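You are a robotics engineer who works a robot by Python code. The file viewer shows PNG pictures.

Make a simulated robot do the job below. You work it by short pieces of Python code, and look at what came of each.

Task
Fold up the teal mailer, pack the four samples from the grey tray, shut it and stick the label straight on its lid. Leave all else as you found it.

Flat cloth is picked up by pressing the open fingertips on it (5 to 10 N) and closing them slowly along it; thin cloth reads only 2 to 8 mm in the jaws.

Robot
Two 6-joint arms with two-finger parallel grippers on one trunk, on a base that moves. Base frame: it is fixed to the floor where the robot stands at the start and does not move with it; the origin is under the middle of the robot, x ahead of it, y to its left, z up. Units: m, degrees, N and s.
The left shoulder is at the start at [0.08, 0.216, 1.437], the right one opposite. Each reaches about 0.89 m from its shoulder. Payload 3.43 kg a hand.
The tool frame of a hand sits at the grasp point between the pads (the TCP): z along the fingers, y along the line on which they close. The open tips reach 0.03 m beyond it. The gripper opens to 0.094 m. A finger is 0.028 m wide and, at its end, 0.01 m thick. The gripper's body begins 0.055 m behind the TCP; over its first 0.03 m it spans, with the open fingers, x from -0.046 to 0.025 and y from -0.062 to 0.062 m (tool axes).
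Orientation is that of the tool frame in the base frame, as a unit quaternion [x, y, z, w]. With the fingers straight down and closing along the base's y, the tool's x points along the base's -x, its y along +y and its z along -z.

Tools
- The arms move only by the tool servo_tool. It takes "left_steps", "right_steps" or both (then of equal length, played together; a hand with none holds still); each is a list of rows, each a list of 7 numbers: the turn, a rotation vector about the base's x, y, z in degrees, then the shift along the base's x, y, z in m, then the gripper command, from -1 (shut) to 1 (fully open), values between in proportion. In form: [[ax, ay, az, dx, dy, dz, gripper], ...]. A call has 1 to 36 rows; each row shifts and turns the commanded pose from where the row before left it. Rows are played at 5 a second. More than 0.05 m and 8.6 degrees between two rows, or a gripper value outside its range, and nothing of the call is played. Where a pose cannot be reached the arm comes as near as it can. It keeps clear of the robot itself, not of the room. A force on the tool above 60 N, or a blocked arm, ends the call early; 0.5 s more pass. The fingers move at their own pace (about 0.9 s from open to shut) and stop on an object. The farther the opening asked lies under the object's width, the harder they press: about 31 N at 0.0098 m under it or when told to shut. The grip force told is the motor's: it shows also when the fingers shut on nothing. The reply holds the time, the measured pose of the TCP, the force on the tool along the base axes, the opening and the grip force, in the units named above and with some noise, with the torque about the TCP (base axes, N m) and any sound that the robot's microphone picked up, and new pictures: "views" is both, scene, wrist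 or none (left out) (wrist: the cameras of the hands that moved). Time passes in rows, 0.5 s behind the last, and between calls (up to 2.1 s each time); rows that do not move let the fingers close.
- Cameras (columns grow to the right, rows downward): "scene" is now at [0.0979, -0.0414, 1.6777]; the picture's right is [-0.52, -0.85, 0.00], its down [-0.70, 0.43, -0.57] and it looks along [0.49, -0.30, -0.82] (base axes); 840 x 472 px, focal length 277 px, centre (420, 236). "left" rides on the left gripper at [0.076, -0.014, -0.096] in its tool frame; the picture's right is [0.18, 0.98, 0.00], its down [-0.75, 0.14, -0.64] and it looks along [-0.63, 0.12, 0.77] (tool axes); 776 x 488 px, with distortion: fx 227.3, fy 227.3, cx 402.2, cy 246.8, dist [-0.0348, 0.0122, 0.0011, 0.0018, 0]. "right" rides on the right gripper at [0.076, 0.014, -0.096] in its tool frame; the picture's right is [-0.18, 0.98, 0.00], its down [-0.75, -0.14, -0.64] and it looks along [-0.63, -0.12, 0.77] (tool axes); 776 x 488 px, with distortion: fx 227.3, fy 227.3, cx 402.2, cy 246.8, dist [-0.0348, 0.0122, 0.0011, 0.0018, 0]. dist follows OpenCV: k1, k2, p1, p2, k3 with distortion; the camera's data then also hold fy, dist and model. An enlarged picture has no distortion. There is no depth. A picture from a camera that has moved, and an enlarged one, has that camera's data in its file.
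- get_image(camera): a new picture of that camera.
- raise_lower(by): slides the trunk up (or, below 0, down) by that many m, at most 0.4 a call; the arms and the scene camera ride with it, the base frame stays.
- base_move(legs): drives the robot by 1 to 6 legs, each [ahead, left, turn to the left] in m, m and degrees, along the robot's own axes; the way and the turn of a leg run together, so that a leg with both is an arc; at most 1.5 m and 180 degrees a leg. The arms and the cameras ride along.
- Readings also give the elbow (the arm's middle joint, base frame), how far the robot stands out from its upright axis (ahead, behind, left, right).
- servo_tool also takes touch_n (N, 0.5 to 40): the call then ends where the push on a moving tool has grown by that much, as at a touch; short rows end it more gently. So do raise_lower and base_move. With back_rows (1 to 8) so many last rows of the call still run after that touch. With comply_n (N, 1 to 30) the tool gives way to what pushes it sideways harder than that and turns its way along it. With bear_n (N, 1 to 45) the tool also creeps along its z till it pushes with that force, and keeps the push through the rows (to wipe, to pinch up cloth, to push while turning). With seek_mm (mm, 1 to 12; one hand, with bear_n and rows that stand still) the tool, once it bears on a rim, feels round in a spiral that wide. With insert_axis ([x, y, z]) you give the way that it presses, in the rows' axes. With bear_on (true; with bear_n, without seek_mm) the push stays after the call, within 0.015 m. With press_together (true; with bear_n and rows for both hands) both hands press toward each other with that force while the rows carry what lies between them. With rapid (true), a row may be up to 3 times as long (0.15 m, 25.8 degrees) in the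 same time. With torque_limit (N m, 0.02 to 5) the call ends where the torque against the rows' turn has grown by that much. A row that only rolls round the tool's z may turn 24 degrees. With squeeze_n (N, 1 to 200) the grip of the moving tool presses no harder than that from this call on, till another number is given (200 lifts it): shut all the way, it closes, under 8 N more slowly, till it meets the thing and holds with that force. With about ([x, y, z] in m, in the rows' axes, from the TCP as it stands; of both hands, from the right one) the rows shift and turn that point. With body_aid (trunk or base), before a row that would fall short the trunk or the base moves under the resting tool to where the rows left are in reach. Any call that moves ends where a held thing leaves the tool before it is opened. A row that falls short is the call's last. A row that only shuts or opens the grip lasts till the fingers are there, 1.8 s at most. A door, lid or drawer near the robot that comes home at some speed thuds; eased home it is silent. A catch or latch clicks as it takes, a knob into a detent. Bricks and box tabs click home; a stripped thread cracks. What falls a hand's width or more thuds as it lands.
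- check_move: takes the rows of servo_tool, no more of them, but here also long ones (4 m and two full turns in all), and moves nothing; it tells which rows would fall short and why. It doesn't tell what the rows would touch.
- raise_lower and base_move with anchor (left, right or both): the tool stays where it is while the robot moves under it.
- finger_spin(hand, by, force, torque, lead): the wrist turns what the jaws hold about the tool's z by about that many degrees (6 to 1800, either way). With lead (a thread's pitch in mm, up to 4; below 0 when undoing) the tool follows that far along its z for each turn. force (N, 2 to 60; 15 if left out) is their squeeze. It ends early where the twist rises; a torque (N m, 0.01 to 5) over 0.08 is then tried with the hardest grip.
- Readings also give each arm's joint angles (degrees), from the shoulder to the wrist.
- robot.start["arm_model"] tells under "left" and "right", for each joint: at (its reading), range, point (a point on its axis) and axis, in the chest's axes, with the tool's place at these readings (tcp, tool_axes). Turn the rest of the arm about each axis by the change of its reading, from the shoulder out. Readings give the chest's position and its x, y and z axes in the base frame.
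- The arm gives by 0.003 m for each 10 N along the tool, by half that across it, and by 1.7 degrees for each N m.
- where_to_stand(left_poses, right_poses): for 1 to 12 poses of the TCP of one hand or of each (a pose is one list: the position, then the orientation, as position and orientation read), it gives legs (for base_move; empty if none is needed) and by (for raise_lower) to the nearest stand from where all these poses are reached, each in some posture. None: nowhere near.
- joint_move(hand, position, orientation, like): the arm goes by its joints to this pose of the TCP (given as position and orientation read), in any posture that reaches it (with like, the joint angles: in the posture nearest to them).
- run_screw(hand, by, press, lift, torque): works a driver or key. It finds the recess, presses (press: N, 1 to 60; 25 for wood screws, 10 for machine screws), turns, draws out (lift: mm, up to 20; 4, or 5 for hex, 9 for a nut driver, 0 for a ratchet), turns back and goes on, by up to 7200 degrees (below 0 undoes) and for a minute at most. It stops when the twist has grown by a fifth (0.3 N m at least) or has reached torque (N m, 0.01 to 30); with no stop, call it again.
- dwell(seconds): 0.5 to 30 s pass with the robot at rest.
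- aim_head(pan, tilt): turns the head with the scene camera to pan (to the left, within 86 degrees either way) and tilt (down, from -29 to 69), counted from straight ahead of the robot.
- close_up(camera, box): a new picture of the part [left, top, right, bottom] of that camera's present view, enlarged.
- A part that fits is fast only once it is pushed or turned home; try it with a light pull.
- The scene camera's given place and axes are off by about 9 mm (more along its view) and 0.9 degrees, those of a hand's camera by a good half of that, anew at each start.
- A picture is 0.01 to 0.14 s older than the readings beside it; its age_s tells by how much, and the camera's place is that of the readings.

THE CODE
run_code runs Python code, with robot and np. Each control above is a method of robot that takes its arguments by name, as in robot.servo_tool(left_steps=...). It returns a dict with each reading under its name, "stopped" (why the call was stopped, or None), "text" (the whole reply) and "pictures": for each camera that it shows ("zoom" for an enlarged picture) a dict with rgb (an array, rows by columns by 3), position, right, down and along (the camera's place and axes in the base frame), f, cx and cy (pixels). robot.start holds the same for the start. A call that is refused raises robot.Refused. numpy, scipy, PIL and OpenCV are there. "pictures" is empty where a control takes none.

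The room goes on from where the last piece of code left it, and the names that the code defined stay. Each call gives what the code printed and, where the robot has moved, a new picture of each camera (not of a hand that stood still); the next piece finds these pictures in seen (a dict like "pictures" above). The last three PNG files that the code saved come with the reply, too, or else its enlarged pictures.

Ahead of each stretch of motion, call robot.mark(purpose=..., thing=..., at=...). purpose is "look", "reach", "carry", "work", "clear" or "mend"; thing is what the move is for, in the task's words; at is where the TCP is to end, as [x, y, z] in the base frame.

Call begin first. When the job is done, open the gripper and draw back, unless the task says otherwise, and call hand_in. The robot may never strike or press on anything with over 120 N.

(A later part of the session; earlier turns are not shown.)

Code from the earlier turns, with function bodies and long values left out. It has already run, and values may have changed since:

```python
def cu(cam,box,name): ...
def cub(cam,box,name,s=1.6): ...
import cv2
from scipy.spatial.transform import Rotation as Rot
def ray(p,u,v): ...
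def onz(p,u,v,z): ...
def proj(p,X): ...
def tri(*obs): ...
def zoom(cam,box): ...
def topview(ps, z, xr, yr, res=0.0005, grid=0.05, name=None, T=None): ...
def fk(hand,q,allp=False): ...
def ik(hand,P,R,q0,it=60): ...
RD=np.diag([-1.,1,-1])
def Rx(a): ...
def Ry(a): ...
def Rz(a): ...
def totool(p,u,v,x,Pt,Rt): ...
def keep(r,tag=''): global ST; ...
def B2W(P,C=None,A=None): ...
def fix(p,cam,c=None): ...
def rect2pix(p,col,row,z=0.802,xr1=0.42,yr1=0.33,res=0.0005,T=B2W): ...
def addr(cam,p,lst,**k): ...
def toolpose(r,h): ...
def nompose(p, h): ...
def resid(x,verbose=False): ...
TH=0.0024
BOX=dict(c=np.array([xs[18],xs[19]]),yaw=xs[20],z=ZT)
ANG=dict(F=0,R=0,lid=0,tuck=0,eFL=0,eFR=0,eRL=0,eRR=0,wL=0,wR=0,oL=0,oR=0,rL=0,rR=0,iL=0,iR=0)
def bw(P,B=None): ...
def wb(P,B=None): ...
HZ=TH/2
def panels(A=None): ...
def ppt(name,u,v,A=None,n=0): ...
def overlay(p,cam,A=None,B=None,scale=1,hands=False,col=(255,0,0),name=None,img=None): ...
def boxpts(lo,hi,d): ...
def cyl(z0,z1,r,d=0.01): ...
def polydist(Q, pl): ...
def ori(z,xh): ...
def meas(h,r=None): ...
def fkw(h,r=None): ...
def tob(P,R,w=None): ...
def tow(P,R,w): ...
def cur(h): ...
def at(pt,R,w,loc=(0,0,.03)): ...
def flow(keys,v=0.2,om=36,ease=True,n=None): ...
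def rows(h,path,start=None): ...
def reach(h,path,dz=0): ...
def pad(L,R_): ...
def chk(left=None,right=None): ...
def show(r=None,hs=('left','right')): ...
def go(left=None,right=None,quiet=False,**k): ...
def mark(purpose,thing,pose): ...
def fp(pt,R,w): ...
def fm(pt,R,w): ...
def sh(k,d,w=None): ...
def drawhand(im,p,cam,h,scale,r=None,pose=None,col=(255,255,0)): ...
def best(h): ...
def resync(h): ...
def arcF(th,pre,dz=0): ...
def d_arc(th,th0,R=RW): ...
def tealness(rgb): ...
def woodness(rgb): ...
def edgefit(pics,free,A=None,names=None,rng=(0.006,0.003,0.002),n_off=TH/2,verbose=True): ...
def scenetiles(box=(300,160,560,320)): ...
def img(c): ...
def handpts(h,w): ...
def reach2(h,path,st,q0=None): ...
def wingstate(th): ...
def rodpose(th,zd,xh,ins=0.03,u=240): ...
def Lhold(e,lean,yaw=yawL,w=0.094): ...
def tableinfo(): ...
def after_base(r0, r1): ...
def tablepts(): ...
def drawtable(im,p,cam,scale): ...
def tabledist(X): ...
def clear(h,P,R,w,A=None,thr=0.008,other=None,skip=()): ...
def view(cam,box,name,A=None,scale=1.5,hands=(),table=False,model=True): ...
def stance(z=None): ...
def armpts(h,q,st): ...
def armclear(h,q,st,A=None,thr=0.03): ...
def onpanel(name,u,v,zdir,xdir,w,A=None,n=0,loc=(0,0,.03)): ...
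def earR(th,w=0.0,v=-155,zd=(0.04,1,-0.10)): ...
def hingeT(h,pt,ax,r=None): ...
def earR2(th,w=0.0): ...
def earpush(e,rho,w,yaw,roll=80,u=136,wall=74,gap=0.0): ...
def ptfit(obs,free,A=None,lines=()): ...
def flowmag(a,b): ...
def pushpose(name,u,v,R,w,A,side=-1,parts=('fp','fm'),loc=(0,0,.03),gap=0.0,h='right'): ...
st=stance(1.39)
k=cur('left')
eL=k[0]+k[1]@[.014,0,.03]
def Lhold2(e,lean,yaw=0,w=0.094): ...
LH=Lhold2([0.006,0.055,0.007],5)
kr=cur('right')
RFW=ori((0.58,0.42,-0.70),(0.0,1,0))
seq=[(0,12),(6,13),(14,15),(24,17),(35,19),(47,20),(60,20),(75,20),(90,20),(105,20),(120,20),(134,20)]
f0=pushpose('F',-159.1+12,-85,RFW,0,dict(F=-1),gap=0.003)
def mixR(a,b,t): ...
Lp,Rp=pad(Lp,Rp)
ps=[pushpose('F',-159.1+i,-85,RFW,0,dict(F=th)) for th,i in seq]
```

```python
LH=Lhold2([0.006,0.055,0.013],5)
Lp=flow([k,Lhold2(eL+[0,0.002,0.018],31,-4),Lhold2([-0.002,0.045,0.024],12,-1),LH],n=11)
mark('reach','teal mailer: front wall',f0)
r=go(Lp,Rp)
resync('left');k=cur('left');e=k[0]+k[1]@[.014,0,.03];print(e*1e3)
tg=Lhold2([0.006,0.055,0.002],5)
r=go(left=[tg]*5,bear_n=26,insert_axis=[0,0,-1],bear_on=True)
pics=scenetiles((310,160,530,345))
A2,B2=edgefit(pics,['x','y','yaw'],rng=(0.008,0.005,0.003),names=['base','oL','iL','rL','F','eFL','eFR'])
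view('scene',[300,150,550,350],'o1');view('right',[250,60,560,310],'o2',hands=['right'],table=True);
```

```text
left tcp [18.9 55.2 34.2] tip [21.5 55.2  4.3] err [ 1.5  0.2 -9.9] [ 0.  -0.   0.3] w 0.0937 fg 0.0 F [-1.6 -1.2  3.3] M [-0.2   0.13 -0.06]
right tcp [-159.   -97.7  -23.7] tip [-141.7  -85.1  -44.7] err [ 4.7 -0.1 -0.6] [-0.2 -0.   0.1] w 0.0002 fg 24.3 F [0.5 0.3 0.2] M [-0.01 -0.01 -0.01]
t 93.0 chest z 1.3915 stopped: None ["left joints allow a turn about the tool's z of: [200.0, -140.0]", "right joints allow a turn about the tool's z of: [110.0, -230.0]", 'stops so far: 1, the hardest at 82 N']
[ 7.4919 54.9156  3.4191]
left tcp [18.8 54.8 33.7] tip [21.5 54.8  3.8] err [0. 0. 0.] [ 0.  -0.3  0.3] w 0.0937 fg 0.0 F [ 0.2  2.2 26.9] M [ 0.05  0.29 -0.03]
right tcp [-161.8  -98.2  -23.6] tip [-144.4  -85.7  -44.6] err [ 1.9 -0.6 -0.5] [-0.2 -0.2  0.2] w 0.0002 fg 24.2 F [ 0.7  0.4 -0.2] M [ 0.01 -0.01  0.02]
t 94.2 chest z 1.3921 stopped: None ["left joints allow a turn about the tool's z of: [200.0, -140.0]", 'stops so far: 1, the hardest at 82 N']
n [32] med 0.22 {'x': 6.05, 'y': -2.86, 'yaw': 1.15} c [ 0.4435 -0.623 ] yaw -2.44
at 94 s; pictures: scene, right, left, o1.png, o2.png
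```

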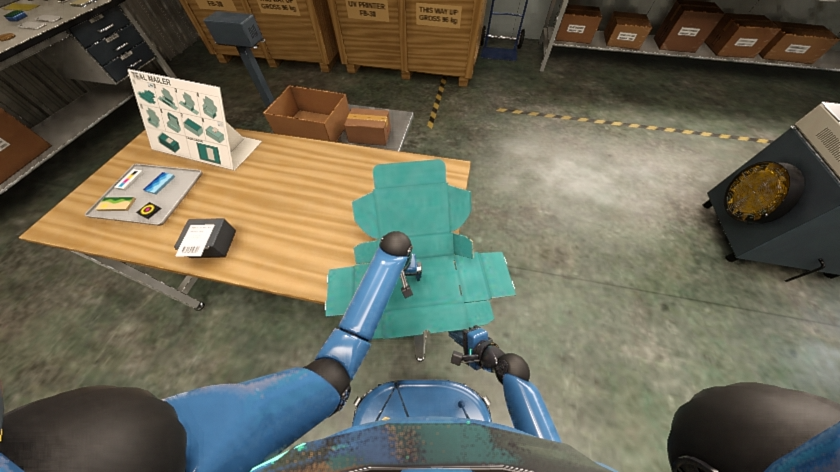

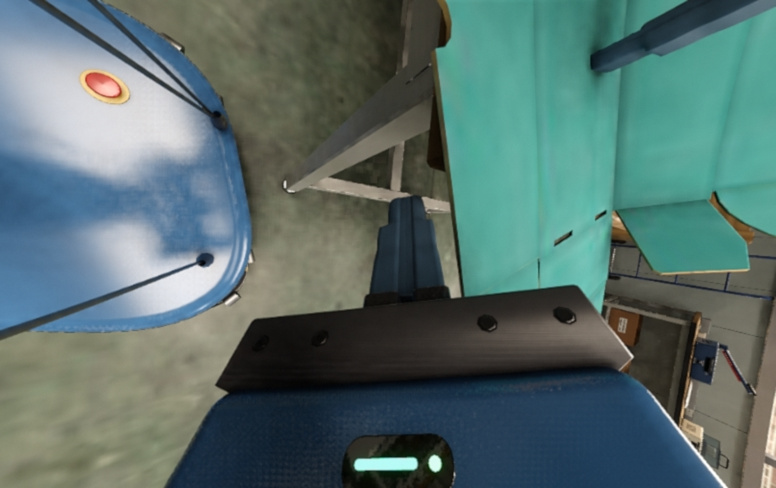

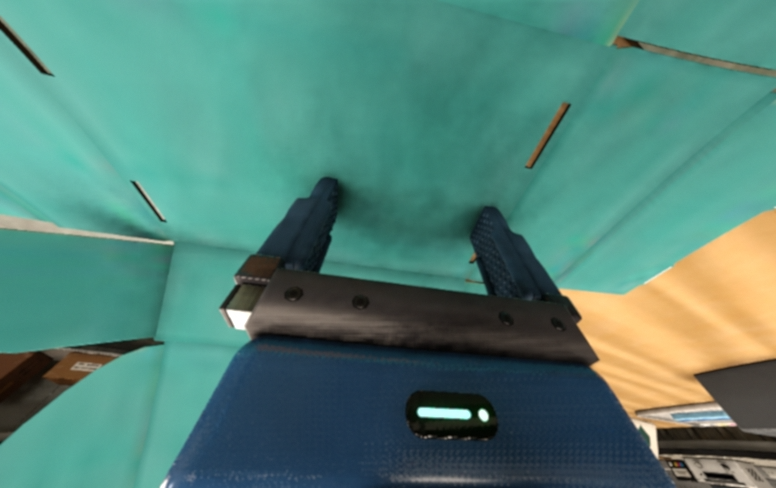

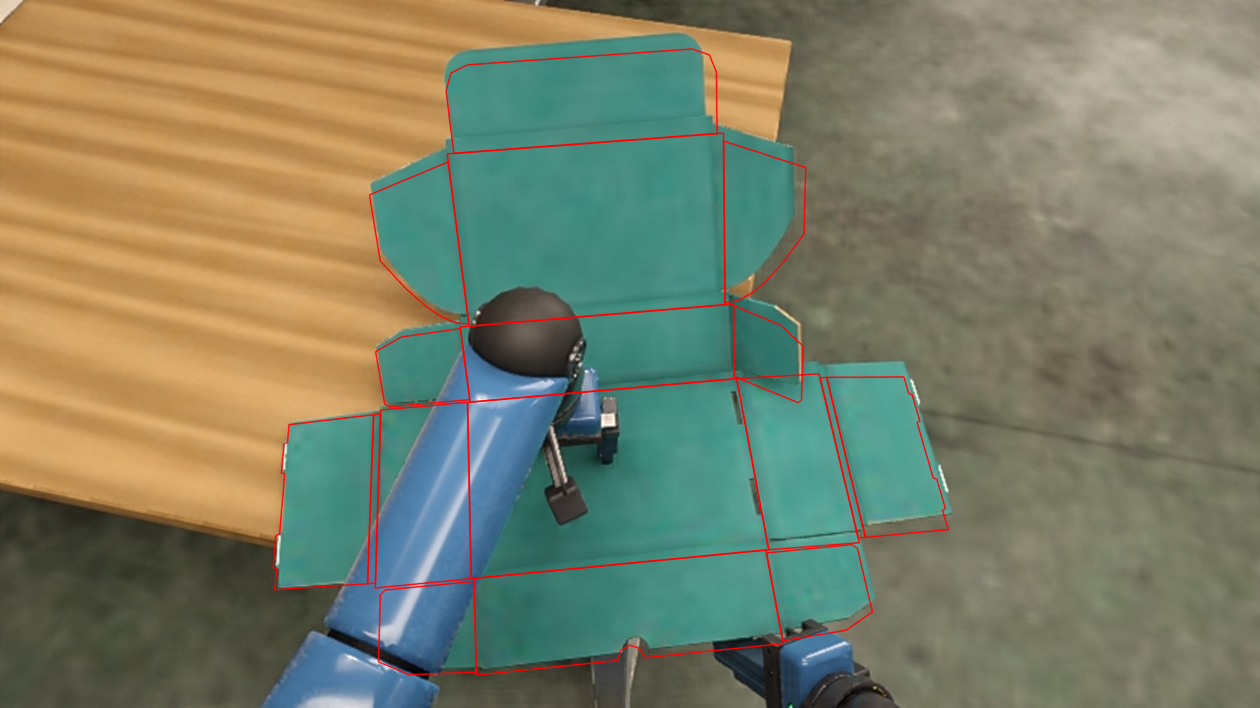

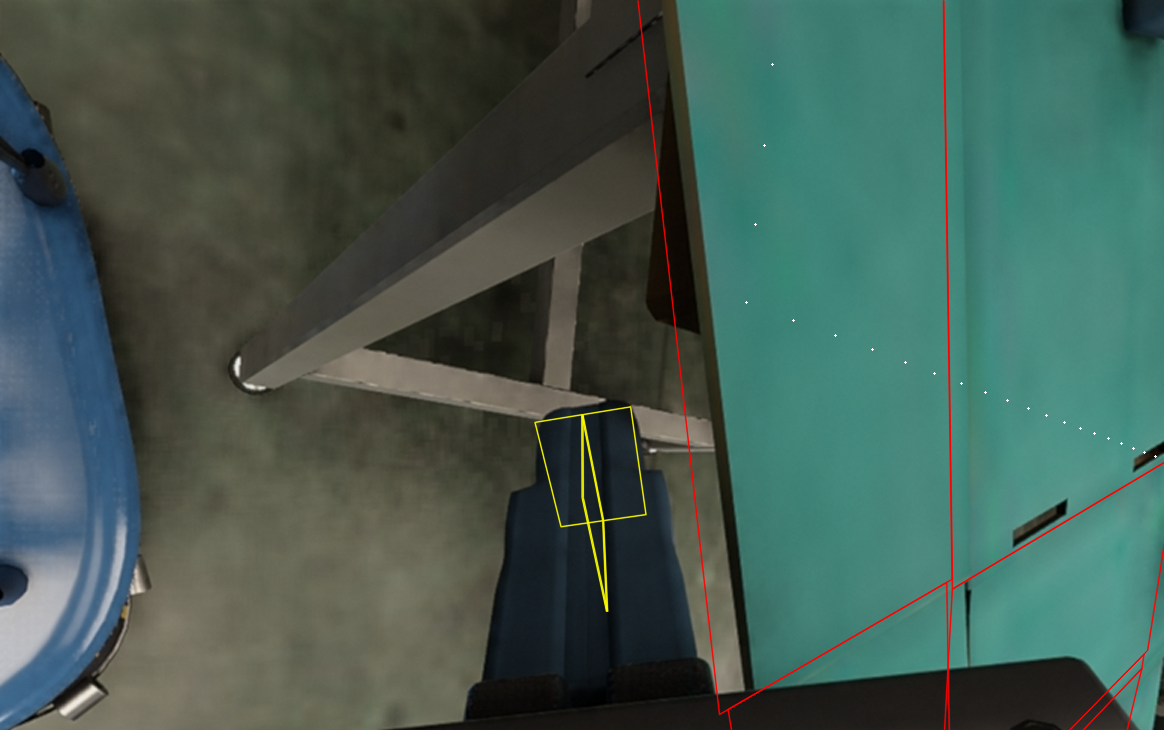

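```python
def woodness(rgb):
    a=rgb.astype(np.float32);R_,G_,B_=a[...,0],a[...,1],a[...,2]
    wood=(R_-B_)/(R_+B_+16)>0.2;floor=(np.abs(G_-R_)/(G_+R_+16)<0.08)&(G_>B_+4)&(G_>55)&(G_>=R_-3)
    return cv2.blur((wood|floor).astype(np.float32),(3,3))
def tealness(rgb):
    a=rgb.astype(np.float32)+8; t=(a[...,1]-a[...,0])/(a[...,1]+a[...,0]);t[a[...,2]>a[...,1]*1.08]=0.11;return t
A2,B2=edgefit(pics,['x','y','yaw','R','oR','F'],rng=(0.012,0.008,0.005,0.003))
BOX.update(B2);ANG.update(A2);print({k:round(float(v),1) for k,v in ANG.items()})
view('scene',[300,150,550,350],'o1');view('right',[250,60,560,310],'o2',hands=['right'],table=True);
tableinfo();show()
```

```text
n [63, 73, 61, 73] med 0.49 {'x': 6.15, 'y': -2.93, 'yaw': 1.23, 'R': -7.24, 'oR': 2.25, 'F': -5.5} c [ 0.4436 -0.6231] yaw -2.35
{'F': -5.5, 'R': 49.2, 'lid': 0.0, 'tuck': 0.0, 'eFL': 0.0, 'eFR': 0.0, 'eRL': 0.0, 'eRR': 51.5, 'wL': 0.0, 'wR': 15.0, 'oL': 0.0, 'oR': -1.4, 'rL': 0.0, 'rR': 0.0, 'iL': 0.0, 'iR': -2.8}
corner [-0.15  -0.053] X0 -0.132 Y0 -0.103 slope 0.337
robot [-0.465  0.048] -6.8
left tcp [13.7 57.  33.7] tip [16.5 57.   3.8] err [0. 0. 0.] [ 0.  -0.3  0.3] w 0.0937 fg 0.0 F [ 0.2  2.2 26.9] M [ 0.06  0.29 -0.03]
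right tcp [-170.1  -92.   -23.6] tip [-152.5  -79.9  -44.6] err [ 1.9 -0.7 -0.5] [-0.2 -0.2  0.2] w 0.0002 fg 24.2 F [ 0.7  0.4 -0.2] M [ 0.01 -0.01  0.02]
t 94.2 chest z 1.3921 stopped: None ["left joints allow a turn about the tool's z of: [200.0, -140.0]", 'stops so far: 1, the hardest at 82 N']
at 94 s; pictures: o1.png, o2.png
```

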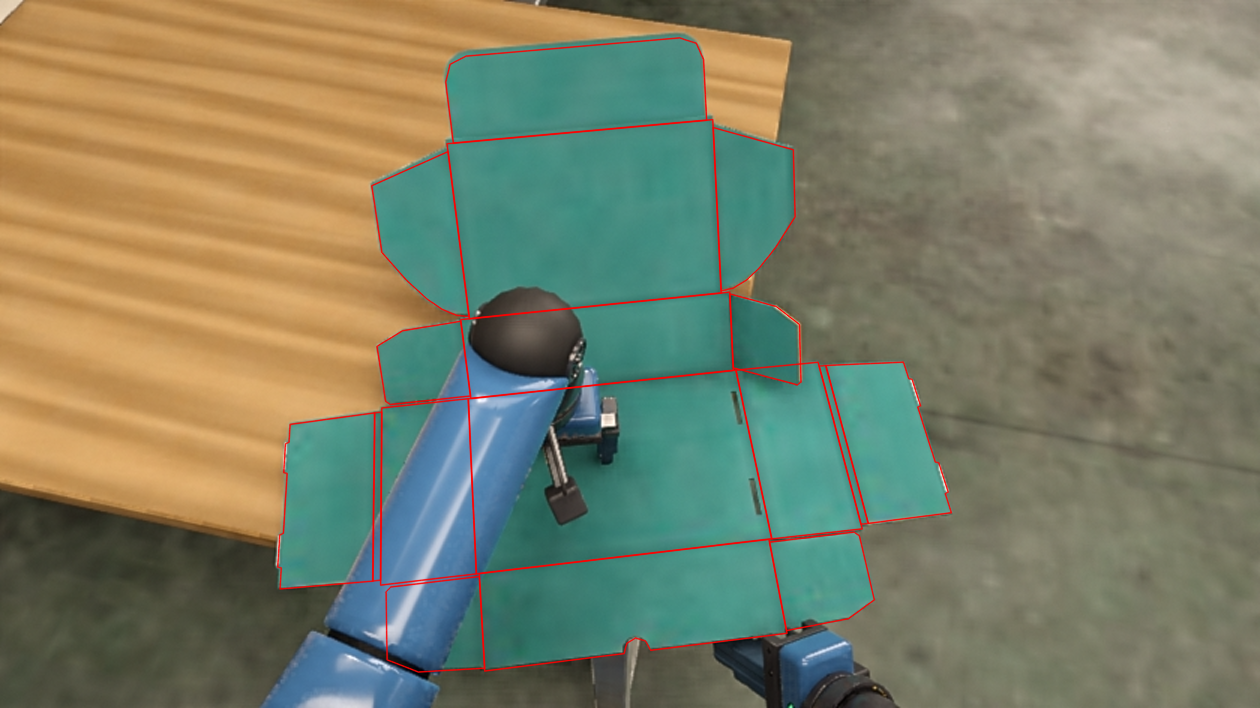

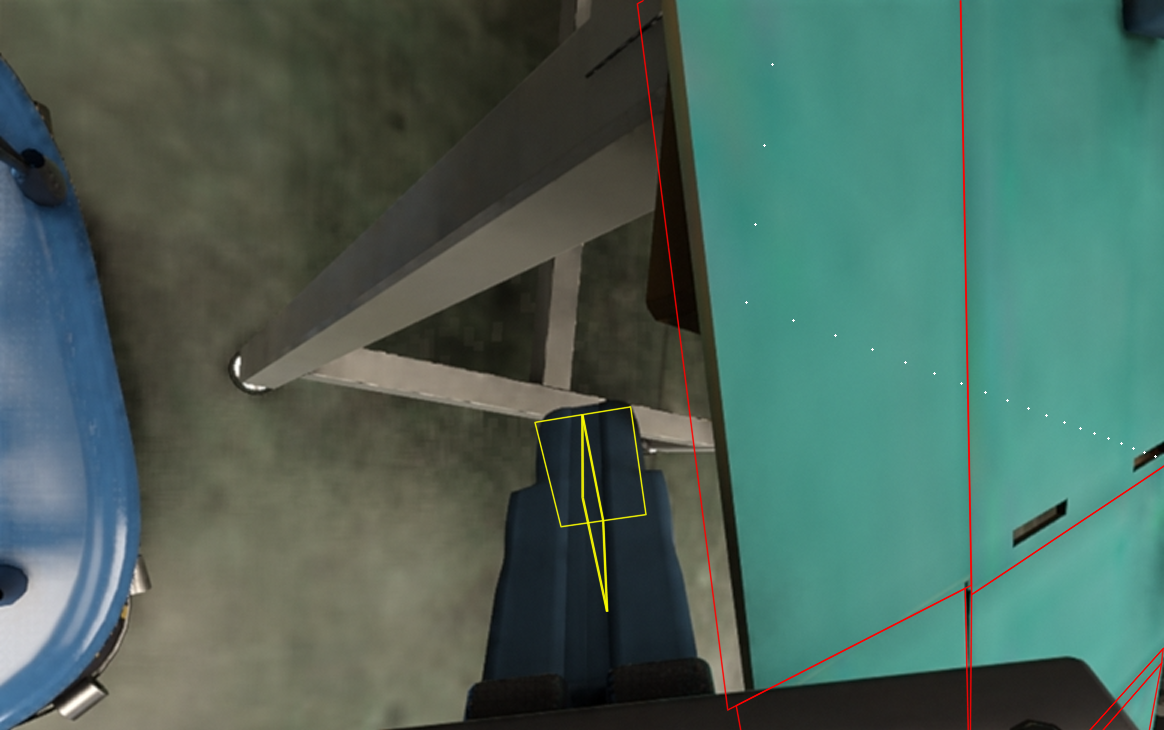

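```python
ANG['F']=0
ps=[pushpose('F',-159.1+i,-85,RFW,0,dict(F=th)) for th,i in seq]
first=flow([cur('right'),ps[0]],n=1)
back=[pushpose('F',-159.1+20,v,RFW,0,dict(F=th),gap=g) for th,v,g in ((126,-85,0),(110,-85,0),(95,-85,0),(82,-85,0),(70,-86,0.001),(60,-90,0.002),(52,-98,0.003),(48,-104,0.004))]
print([clear('right',*p_,skip=('F','eFR')) for p_ in first+ps[:4]])
mark('work','teal mailer: front wall',ps[-1])
r=go(right=first+ps[1:]+[ps[-1]]*3)
print(hingeT('right',[-.082,0,HZ],[0,-1,0]))
view('scene',[340,220,530,350],'o3',A=dict(F=134))
r=go(right=back)
z=view('scene',[340,220,530,350],'o1',A=dict(F=70));z2=view('right',[250,20,600,310],'o2',A=dict(F=70),hands=['right'])
```

```text
[{}, {}, {}, {}, {}]
left tcp [15.  55.9 33.8] tip [17.9 55.9  3.9] err [ 1.3 -1.1  0.1] [ 0.  -0.4  0.8] w 0.0937 fg 0.1 F [ 1.5  1.2 25.7] M [-0.01  0.24  0.3 ]
right tcp [-65.7 -98.3  70.3] tip [-48.5 -85.6  49.2] err [-0.1 -0.7  1.4] [-0.3  0.1  0.4] w 0.0002 fg 23.8 F [-4.8 -0.3  0.1] M [-0.    0.09  0.  ]
t 97.3 chest z 1.3921 stopped: None ["right joints allow a turn about the tool's z of: [100.0, -240.0]", 'stops so far: 1, the hardest at 82 N']
0.243
left tcp [15.1 55.9 33.8] tip [17.9 55.9  3.9] err [ 1.4 -1.1  0.1] [ 0.  -0.3  0.9] w 0.0937 fg 0.1 F [ 1.8  0.9 26.7] M [0.01 0.29 0.3 ]
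right tcp [-151.  -117.2   50.3] tip [-133.7 -104.6   29.3] err [ 2.2 -0.6 -0.2] [-0.2 -0.   0.3] w 0.0002 fg 24.0 F [ 0.4 -0.5  0.2] M [ 0.02 -0.02  0.01]
t 99.3 chest z 1.392 stopped: None ["right joints allow a turn about the tool's z of: [110.0, -220.0]", 'stops so far: 1, the hardest at 82 N']
at 99 s; pictures: scene, right, o3.png, o1.png, o2.png
```

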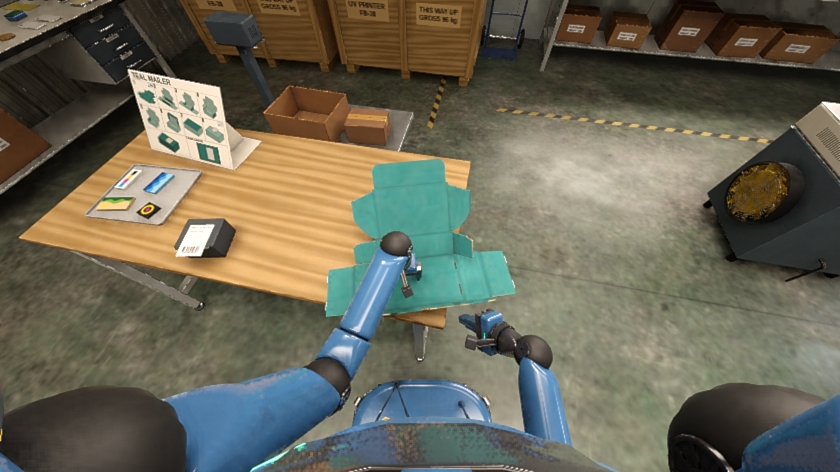

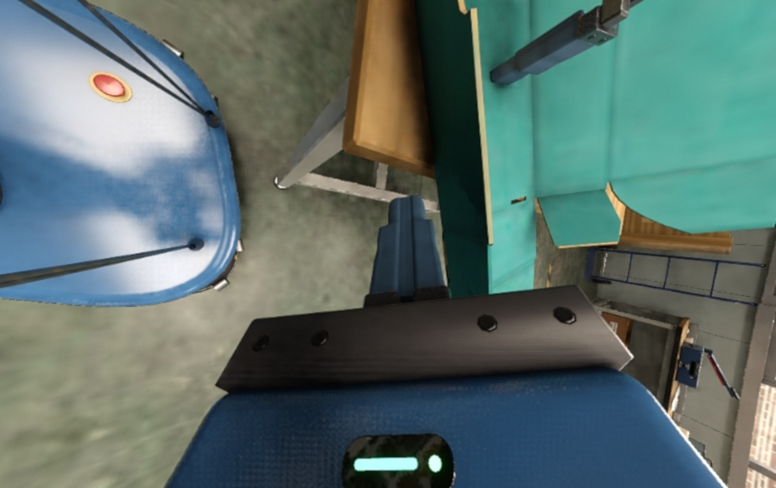

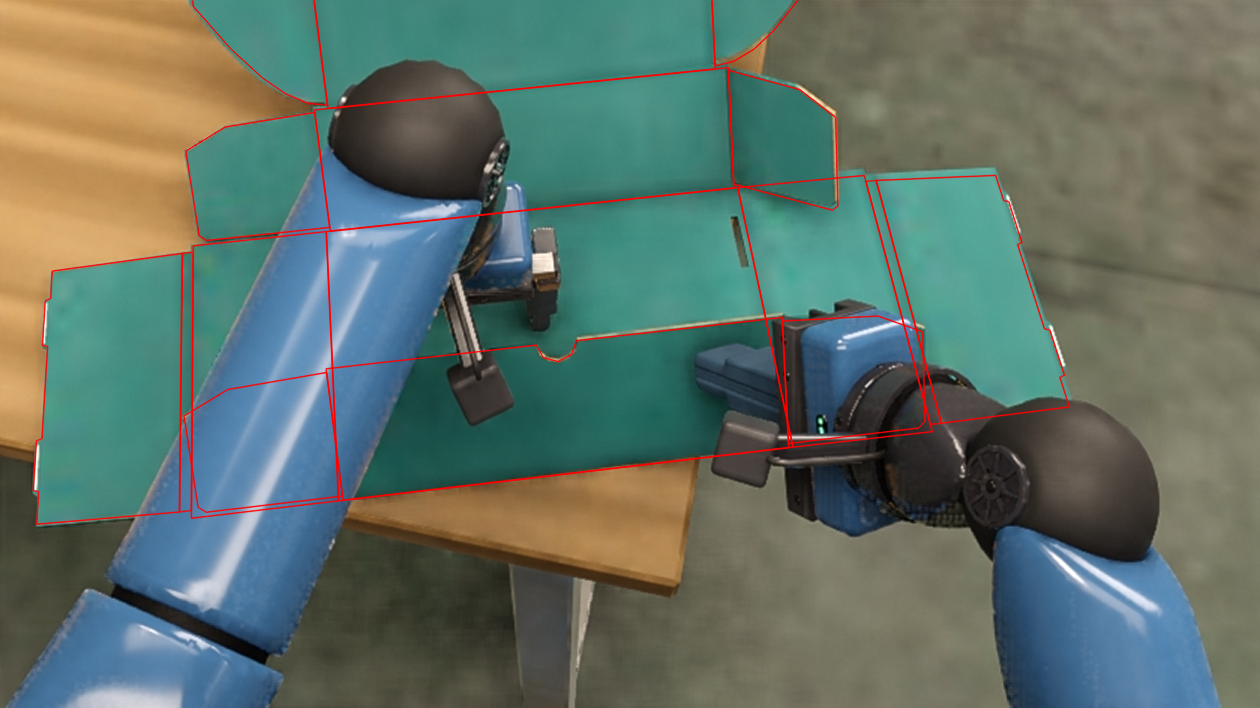

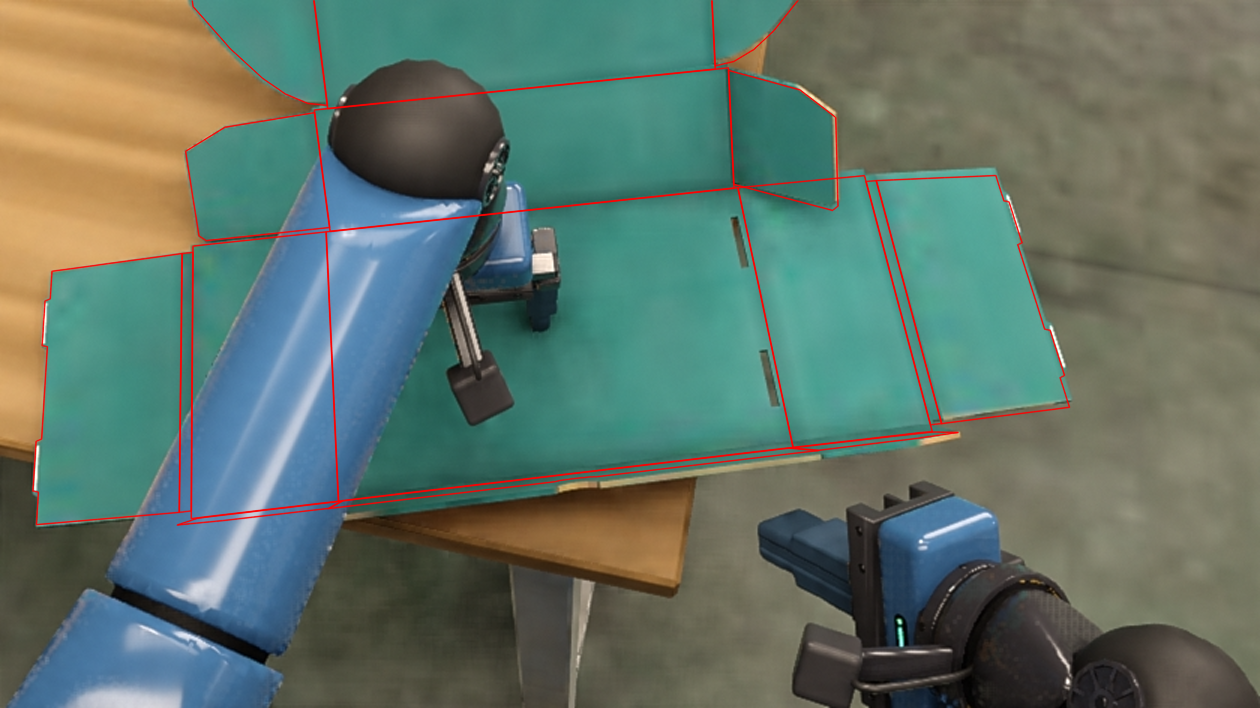

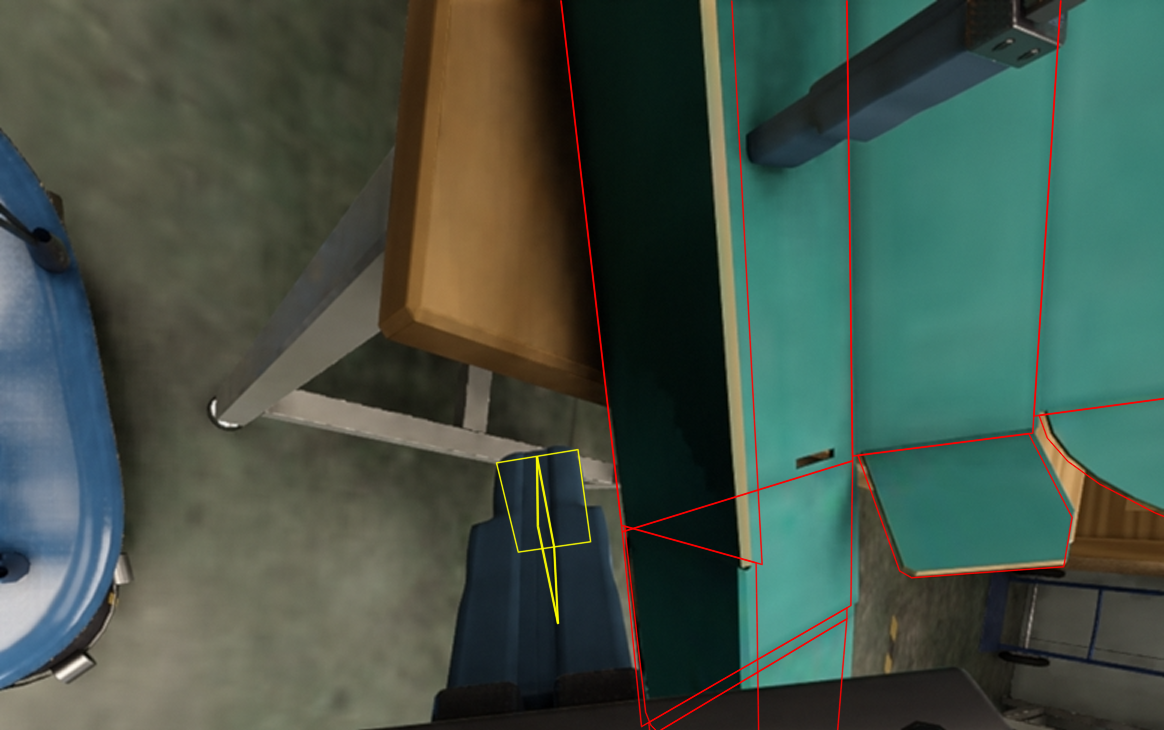

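```python
A2,B2=ptfit([(z2,745,566,'F',-159.1,-122.8),(z,820,457,'F',-159.1,-122.8),(z,958,434,'eFR',-141.5,-199.9),(z2,1066,566,'eRR',141.5,-199.9),(z2,912,574,'eRR',88,-199.9),(z,836,115,'eRR',141.5,-199.9),(z,834,207,'eRR',88,-199.9),(z,995,168,'iR',75.3,-286.8),(z,1069,403,'iR',-75.3,-286.8),(z,37,526,'iL',-75.3,286.8),(z,52,271,'iL',75.3,286.8),(z,739,241,'base',43,-119.5),(z,769,378,'base',-43,-119.5),(z2,815,458,'base',43,-119.5)],['x','y','yaw','F','R','eRR','oR'],A=dict(F=66))
BOX.update(B2);ANG.update(A2)
resync('right')
RS=ori((0.12,0.72,-0.68),(-1,0,0))
es=[(0,67),(8,72),(20,77),(34,79),(49,79),(64,78),(79,76),(94,74),(108,72),(121,71),(132,70)]
pe=[pushpose('eFR',-132,-122.8-55,mixR(RFW,RS,0.15+0.85*i/10),0,dict(F=f,eFR=e),gap=0.002 if i==0 else 0) for i,(e,f) in enumerate(es)]
for (e,f),p_ in zip(es,pe): print(e,(p_[0]*1e3).round(),clear('right',*p_,A=dict(F=f,eFR=e),other=cur('left')))
def eargrip(th,e,w,rho=47,u=84.0,gam=20,S='R',up=0):
    s=-1 if S=='R' else 1;g=np.radians(gam)
    zd=np.array([-np.cos(g),-s*np.sin(g),0]);k=onpanel('eR'+S,u,s*(122.8+rho),zd,(0,s,0),w,{'R':th,'eR'+S:e},loc=(0.014,0,.03))
    return (k[0]-k[1][:,2]*up,k[1],w)
for gam in (12,20,28):
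  print('gam',gam)
  for th,e,w in ((50,52,0.03),(70,85,0.007),(90,120,0.007)):
    p_=eargrip(th,e,w,rho=62,gam=gam);print(th,(p_[0]*1e3).round(),p_[1][:,2].round(2),clear('right',*p_,A=dict(R=th,eRR=e,eFR=67),thr=0.012,other=cur('left')),reach2('right',[p_],stance(),q0=[0,20,0,70,20,-90,-30]))
```

```text
{'x': 1.4, 'y': -0.1, 'yaw': 0.3, 'F': 66.1, 'R': 50.3, 'eRR': 52.0, 'oR': -0.7} res [0.8 0.3 0.7 1.  0.6 1.6 1.7 1.  1.4 0.9 0.6 0.9 0.4 1.2]
0 [-133. -193.   61.] {'fp-eFR': 2.0}
8 [-119. -195.   67.] {'fp-eFR': 0.0}
20 [-101. -196.   71.] {'fp-eFR': 0.0}
34 [ -84. -193.   74.] {'fp-eFR': -0.0, 'fm-eFR': 7.9}
49 [ -68. -185.   77.] {'fp-eFR': -0.0, 'fm-eFR': 7.5}
64 [ -59. -176.   79.] {'fp-eFR': 0.0, 'fm-eFR': 7.1}
79 [ -53. -165.   82.] {'fp-eFR': 0.0, 'fm-eFR': 6.5}
94 [ -50. -153.   85.] {'fp-eFR': -0.0, 'fm-eFR': 5.7}
108 [ -50. -140.   86.] {'fp-eFR': 0.0, 'fm-eFR': 4.9}
121 [ -52. -128.   86.] {'fp-eFR': 0.0, 'fm-eFR': 4.0}
132 [ -55. -118.   86.] {'fp-eFR': 0.0, 'fm-eFR': 3.4}
gam 12
50 [  71. -156.   55.] [-0.5   0.13 -0.85] {'body-wR': -1.1} ([7], [[-6, 56, 4, 7, -91, -38]])
70 [  43. -128.   52.] [-0.14  0.02 -0.99] {'fp-eRR': 2.3, 'fm-eRR': 2.3, 'body-wR': 8.4} ([0], [[-12, 22, 73, 2, -102, 0]])
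90 [ 35. -96.  35.] [ 0.18 -0.1  -0.98] {'fp-table': 3.2, 'fp-base': 0.8, 'fp-eRR': 2.3, 'fm-table': 3.2, 'fm-base': 0.8, 'fm-eRR': 2.3, 'fm-oR': 10.4, 'body-lid': 3.8, 'hands': 15} ([0], [[-21, 11, 85, -8, -87, 43]])
gam 20
50 [  69. -159.   58.] [-0.4   0.21 -0.89] {'body-wR': 3.6} ([0], [[-4, 40, 40, 11, -104, -36]])
70 [  39. -128.   54.] [-0.    0.03 -1.  ] {'fp-eRR': 2.3, 'fm-eRR': 2.3} ([0], [[-12, 16, 82, 2, -98, 1]])
90 [ 31. -93.  36.] [ 0.3  -0.17 -0.94] {'fp-table': 3.2, 'fp-base': 0.8, 'fp-eRR': 2.3, 'fm-table': 3.2, 'fm-base': 0.8, 'fm-eRR': 2.3, 'hands': 8} ([0], [[-24, 7, 88, -15, -82, 47]])
gam 28
50 [  66. -162.   60.] [-0.28  0.29 -0.91] {} ([0], [[-2, 32, 54, 16, -104, -36]])
70 [  34. -128.   56.] [ 0.14  0.04 -0.99] {'fp-eRR': 2.3, 'fm-eRR': 2.3} ([0], [[-12, 10, 89, 2, -92, 1]])
90 [ 27. -91.  36.] [ 0.41 -0.23 -0.88] {'fp-table': 3.2, 'fp-base': 0.8, 'fp-eRR': 2.3, 'fm-table': 3.2, 'fm-base': 0.8, 'fm-eRR': 2.3, 'hands': 2} ([0], [[-27, 4, 90, -22, -76, 52]])
at 99 s; pictures: none, as the robot has not moved
```

```python
GAM=23
k=cur('right')
app=flow([k,sh(pe[0],[-0.012,0.02,-0.005]),pe[0]],v=0.15,ease=False)
for p_ in app: print(clear('right',*p_))
g0=eargrip(50.3,52,0.034,rho=62,gam=GAM)
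back=[pushpose('eFR',-134,-122.8-55,RS,0,dict(F=68,eFR=e),gap=g) for e,g in ((118,0),(98,0.001),(78,0.003))]
pre=eargrip(50.3,52,0.034,rho=62,gam=GAM,up=0.078)
mid=(np.array([-0.03,-0.19,0.135]),mixR(RS,pre[1],0.3),0.012)
tr=flow([back[-1],mid,pre,eargrip(50.3,52,0.034,rho=62,gam=GAM,up=0.04)],om=40,v=0.16,ease=False)
for p_ in tr: print((p_[0]*1e3).round(),clear('right',*p_,A=dict(eFR=67),other=cur('left')))
path=app+pe[1:]+[pe[-1]]+back+tr
print([round(np.linalg.norm(r_[:3]),1) for r_ in rows('right',path)])
chk(right=path)
```

```text
{}
{}
{'fp-eFR': 1.3}
[ -46. -183.  119.] {}
[ -30. -190.  135.] {}
[  -5. -189.  135.] {}
[  30. -188.  134.] {}
[  64. -185.  133.] {}
[  89. -182.  131.] {}
[  94. -178.  126.] {}
[  82. -170.   95.] {}
[np.float64(5.2), np.float64(5.2), np.float64(0.6), np.float64(6.1), np.float64(6.1), np.float64(6.1), np.float64(6.1), np.float64(6.1), np.float64(6.1), np.float64(6.1), np.float64(6.1), np.float64(6.1), np.float64(6.1), np.float64(0.0), np.float64(0.0), np.float64(0.0), np.float64(0.0), np.float64(7.3), np.float64(7.3), np.float64(7.3), np.float64(7.3), np.float64(7.3), np.float64(7.3), np.float64(5.1), np.float64(0.0)]
R 25 {'bad': [(18, 18.8), (19, 28.2), (20, 26.4), (21, 14.3)], 'lo': array([  -2.,  -31.,   50.,   13., -115.,  -36.]), 'hi': array([ 29.,  40., 115.,  49., -67.,  40.]), 'step': np.float64(12.0)}
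right hand would fall short: row 2, 3 (row 2: the arm would meet the robot's body; short by 0.025 m and 5.0 degrees; another posture of the arm reaches the last pose; with body_aid the robot looks for a place from which the rows are in reach)
at 99 s; pictures: scene
```

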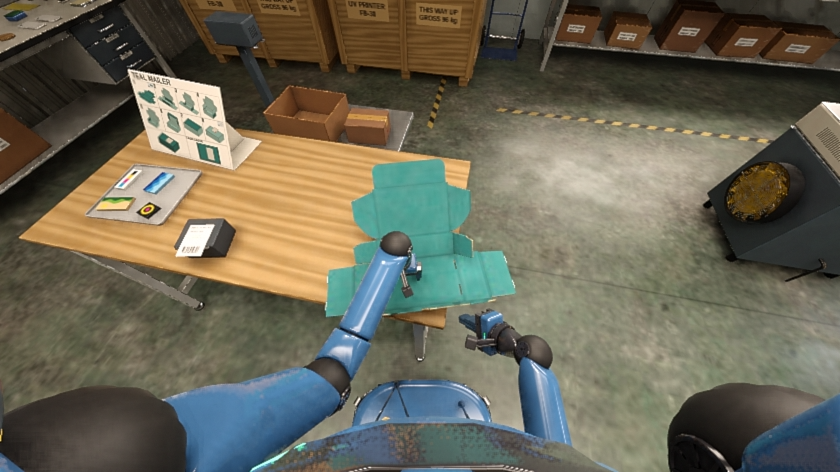

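```python
RE0=ori((0.40,0.12,-0.9),(-0.45,1,0));RE1=ori((0.10,0.6,-0.8),(-1,0,0))
pe=[pushpose('eFR',-134,-122.8-55,mixR(RE0,RE1,i/10),0,dict(F=f,eFR=e),gap=0.002 if i==0 else 0) for i,(e,f) in enumerate(es)]
for (e,f),p_ in zip(es,pe): print(e,(p_[0]*1e3).round(),clear('right',*p_,A=dict(F=f,eFR=e),other=cur('left')))
app=flow([k,(pe[0][0]+[-0.016,0.025,-0.004],mixR(k[1],RE0,0.7),0),pe[0]],v=0.15,om=40,ease=False)
for p_ in app: print(clear('right',*p_))
back=[pushpose('eFR',-134,-122.8-55,RE1,0,dict(F=68,eFR=e),gap=g) for e,g in ((118,0),(98,0.001),(76,0.004))]
d=panels()['eRR'][1]@[0,-1,0]
pre=sh(eargrip(50.3,52,0.036,rho=62,gam=GAM),d*0.038)
mid=(np.array([-0.005,-0.205,0.088]),mixR(RE1,pre[1],0.5),0.02)
tr=flow([back[-1],mid,pre],om=40,v=0.16,ease=False)
for p_ in tr: print((p_[0]*1e3).round(),clear('right',*p_,A=dict(eFR=67),other=cur('left')))
path=app+pe[1:]+[pe[-1]]+back+tr
print([round(float(np.linalg.norm(r_[:3])),1) for r_ in rows('right',path)])
chk(right=path)
```

```text
0 [-131. -181.   69.] {'fp-eFR': 2.0}
8 [-117. -185.   75.] {'fp-eFR': -0.0}
20 [-100. -187.   80.] {'fp-eFR': -0.0}
34 [ -83. -184.   82.] {'fp-eFR': 0.0}
49 [ -69. -178.   85.] {'fp-eFR': 0.0}
64 [ -59. -170.   87.] {'fp-eFR': -0.0}
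79 [ -53. -161.   89.] {'fp-eFR': -0.0}
94 [ -50. -149.   92.] {'fp-eFR': 0.0, 'fm-eFR': 7.5}
108 [ -50. -137.   93.] {'fp-eFR': 0.0, 'fm-eFR': 6.5}
121 [ -51. -125.   93.] {'fp-eFR': -0.0, 'fm-eFR': 5.4}
132 [ -55. -115.   91.] {'fp-eFR': -0.0, 'fm-eFR': 4.6}
{}
{}
{}
{'fp-eFR': 1.2}
[ -40. -188.   91.] {'fp-eFR': 5.9}
[ -22. -201.   90.] {}
[  -5. -205.   88.] {}
[  12. -203.   86.] {}
[  28. -197.   82.] {}
[  44. -184.   78.] {}
[7.3, 7.3, 7.3, 7.3, 6.6, 6.6, 6.6, 6.6, 6.6, 6.6, 6.6, 6.6, 6.6, 6.6, 0.0, 0.0, 0.0, 0.0, 7.2, 7.2, 7.2, 7.2, 7.2, 7.2]
R 24 {'bad': [], 'lo': array([  -1.,  -32.,   60.,   11., -115.,  -37.]), 'hi': array([ 13.,  30., 123.,  38., -60.,  59.]), 'step': np.float64(9.0)}
every row is in reach
at 99 s; pictures: scene
```

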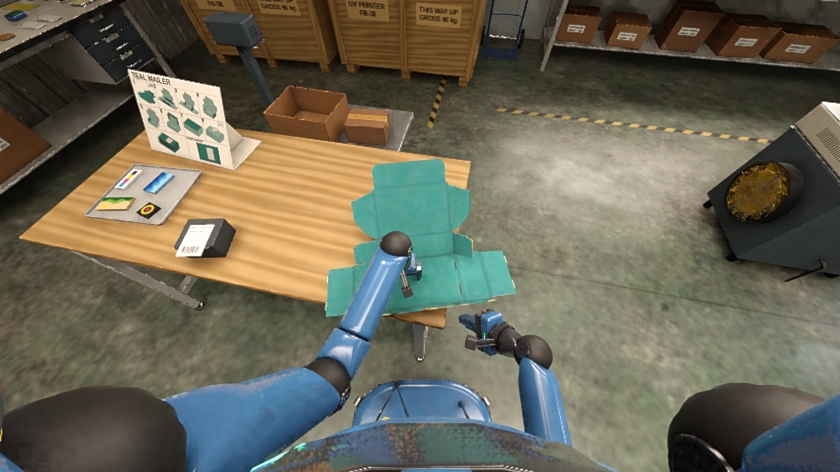

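```python
pre=sh(eargrip(50.3,52,0.036,rho=62,gam=30),d*0.036)
mid=(np.array([-0.005,-0.205,0.086]),mixR(RE1,pre[1],0.5),0.02)
tr=flow([back[-1],mid,pre],om=40,v=0.16,ease=False)
mark('work','teal mailer: front right ear',pe[-1])
r=go(right=app+pe[1:]+[pe[-1]]+back[:1],quiet=True)
mark('reach','teal mailer: rear right ear',pre)
r=go(right=back[1:]+tr)
z=view('scene',[380,200,540,330],'o1',A=dict(eFR=66));z2=view('right',None,'o2',A=dict(eFR=66),hands=['right'])
```

```text
left tcp [14.  55.8 33.8] tip [16.8 55.8  3.9] err [ 1.4 -1.1  0.1] [ 0.  -0.3  0.9] w 0.0937 fg 0.1 F [ 1.5  1.4 27.1] M [-0.01  0.23  0.27]
right tcp [  42.3 -184.2   78.4] tip [  34.8 -175.2   50.8] err [-0.9  0.7 -0.5] [-0.4 -0.1  0.3] w 0.036 fg 0.2 F [ 0.7 -0.4  0.3] M [0.02 0.02 0.  ]
t 105.0 chest z 1.392 stopped: None ["right joints allow a turn about the tool's z of: [200.0, -130.0]", 'stops so far: 1, the hardest at 82 N']
at 105 s; pictures: scene, right, o1.png, o2.png
```

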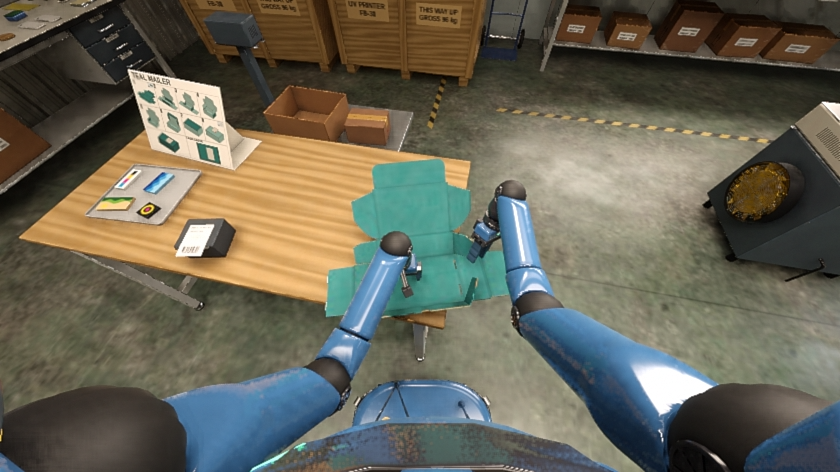

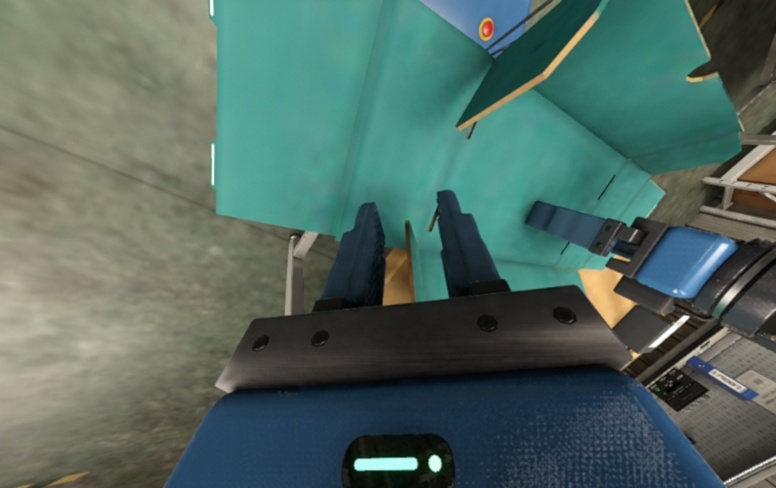

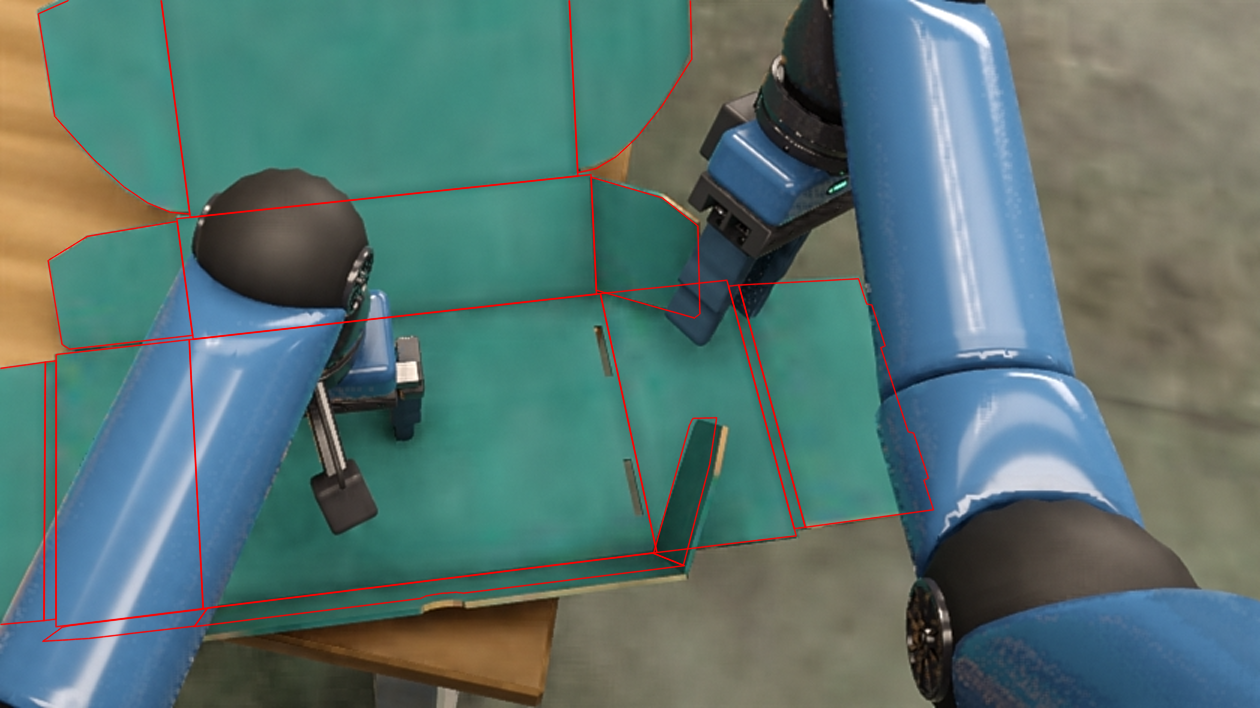

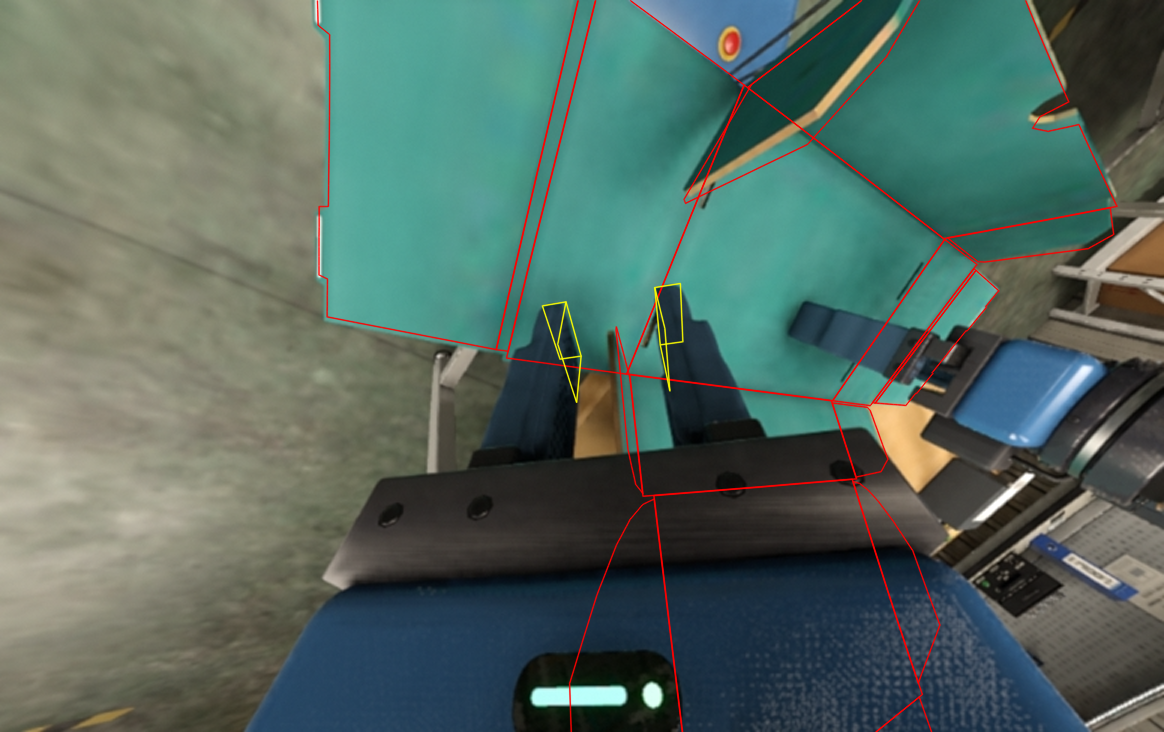

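```python
ANG.update(F=62,eFR=65)
resync('right')
def eg(th,e,w=0.0): return eargrip(th,e,w,rho=62,u=82.8,gam=GAM)
g0=eg(50.3,51,0.024)
ins=flow([cur('right'),g0],v=0.08)+[eg(50.3,51,0)]
rot=[eg(th,e) for th,e in ((52,53),(56,59),(61,65),(66,71),(71,77),(76,83),(80,90),(83,97),(86,104),(87.5,109),(88,111))]
for p_ in rot[::2]: print(clear('right',*p_[:2],0.007,A=dict(R=90),skip=('eRR','R','lid','wR'),other=cur('left'),thr=0.01))
print([round(float(np.linalg.norm(r_[:3])),1) for r_ in rows('right',ins+rot)])
chk(right=ins+rot)
```

```text
{}
{}
{}
{}
{'fp-table': 6.0, 'fp-base': 3.6, 'fm-table': 6.3, 'fm-base': 3.9, 'fm-oR': 5.9}
{'fp-table': 3.9, 'fp-base': 1.5, 'fm-table': 4.1, 'fm-base': 1.7, 'hands': 18}
[2.4, 2.4, 2.4, 0.0, 2.6, 7.2, 7.8, 7.8, 7.8, 7.8, 8.1, 7.6, 7.6, 5.2, 2.1]
R 15 {'bad': [], 'lo': array([ -22.,    4.,   46.,  -13., -109.,  -37.]), 'hi': array([ -0.,  36.,  92.,  15., -79.,  37.]), 'step': np.float64(11.0)}
every row is in reach
at 105 s; pictures: scene
```

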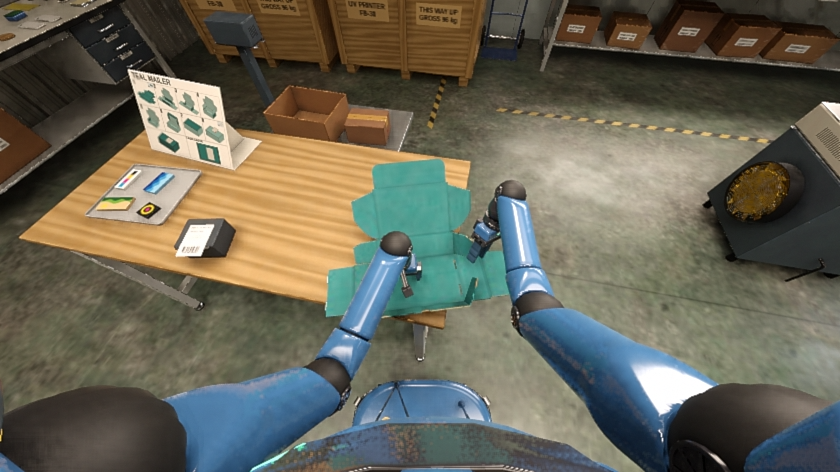

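```python
mark('reach','teal mailer: rear right ear',g0)
r=go(right=ins)
mark('work','teal mailer: rear wall',rot[-1])
r=go(right=rot)
z=view('scene',[330,150,540,330],'o1',A=dict(R=88,eRR=111));z2=view('right',None,'o2',A=dict(R=88,eRR=111),hands=['right'])
```

```text
left tcp [14.  55.8 33.8] tip [16.8 55.8  3.9] err [ 1.4 -1.1  0.1] [ 0.  -0.3  0.9] w 0.0937 fg 0.1 F [ 0.  2. 27.] M [0.03 0.29 0.29]
right tcp [  66.9 -160.9   56.1] tip [  56.4 -153.4   29. ] err [-0.4  0.2 -1.4] [ 0.2 -0.2 -0.2] w 0.0063 fg 30.9 F [-0.1 -2.6  0.2] M [ 0.12  0.06 -0.28]
t 106.8 chest z 1.3901 stopped: None ["right joints allow a turn about the tool's z of: [210.0, -130.0]", 'stops so far: 1, the hardest at 82 N']
left tcp [14.  55.7 33.8] tip [16.8 55.7  3.9] err [ 1.4 -1.2  0.1] [ 0.  -0.3  0.8] w 0.0937 fg 0.0 F [ 1.5  1.3 26. ] M [0.05 0.28 0.29]
right tcp [  26.7 -101.9   37.4] tip [  36.8 -106.3    9.5] err [ 0.3 -0.9  0.4] [-0.3 -0.3 -0.1] w 0.0063 fg 30.9 F [ 0.2 -4.3  0.1] M [-0.05  0.09 -0.11]
t 109.4 chest z 1.3901 stopped: None ["right joints allow a turn about the tool's z of: [130.0, -200.0]", 'stops so far: 1, the hardest at 82 N']
at 109 s; pictures: scene, right, o1.png, o2.png
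```

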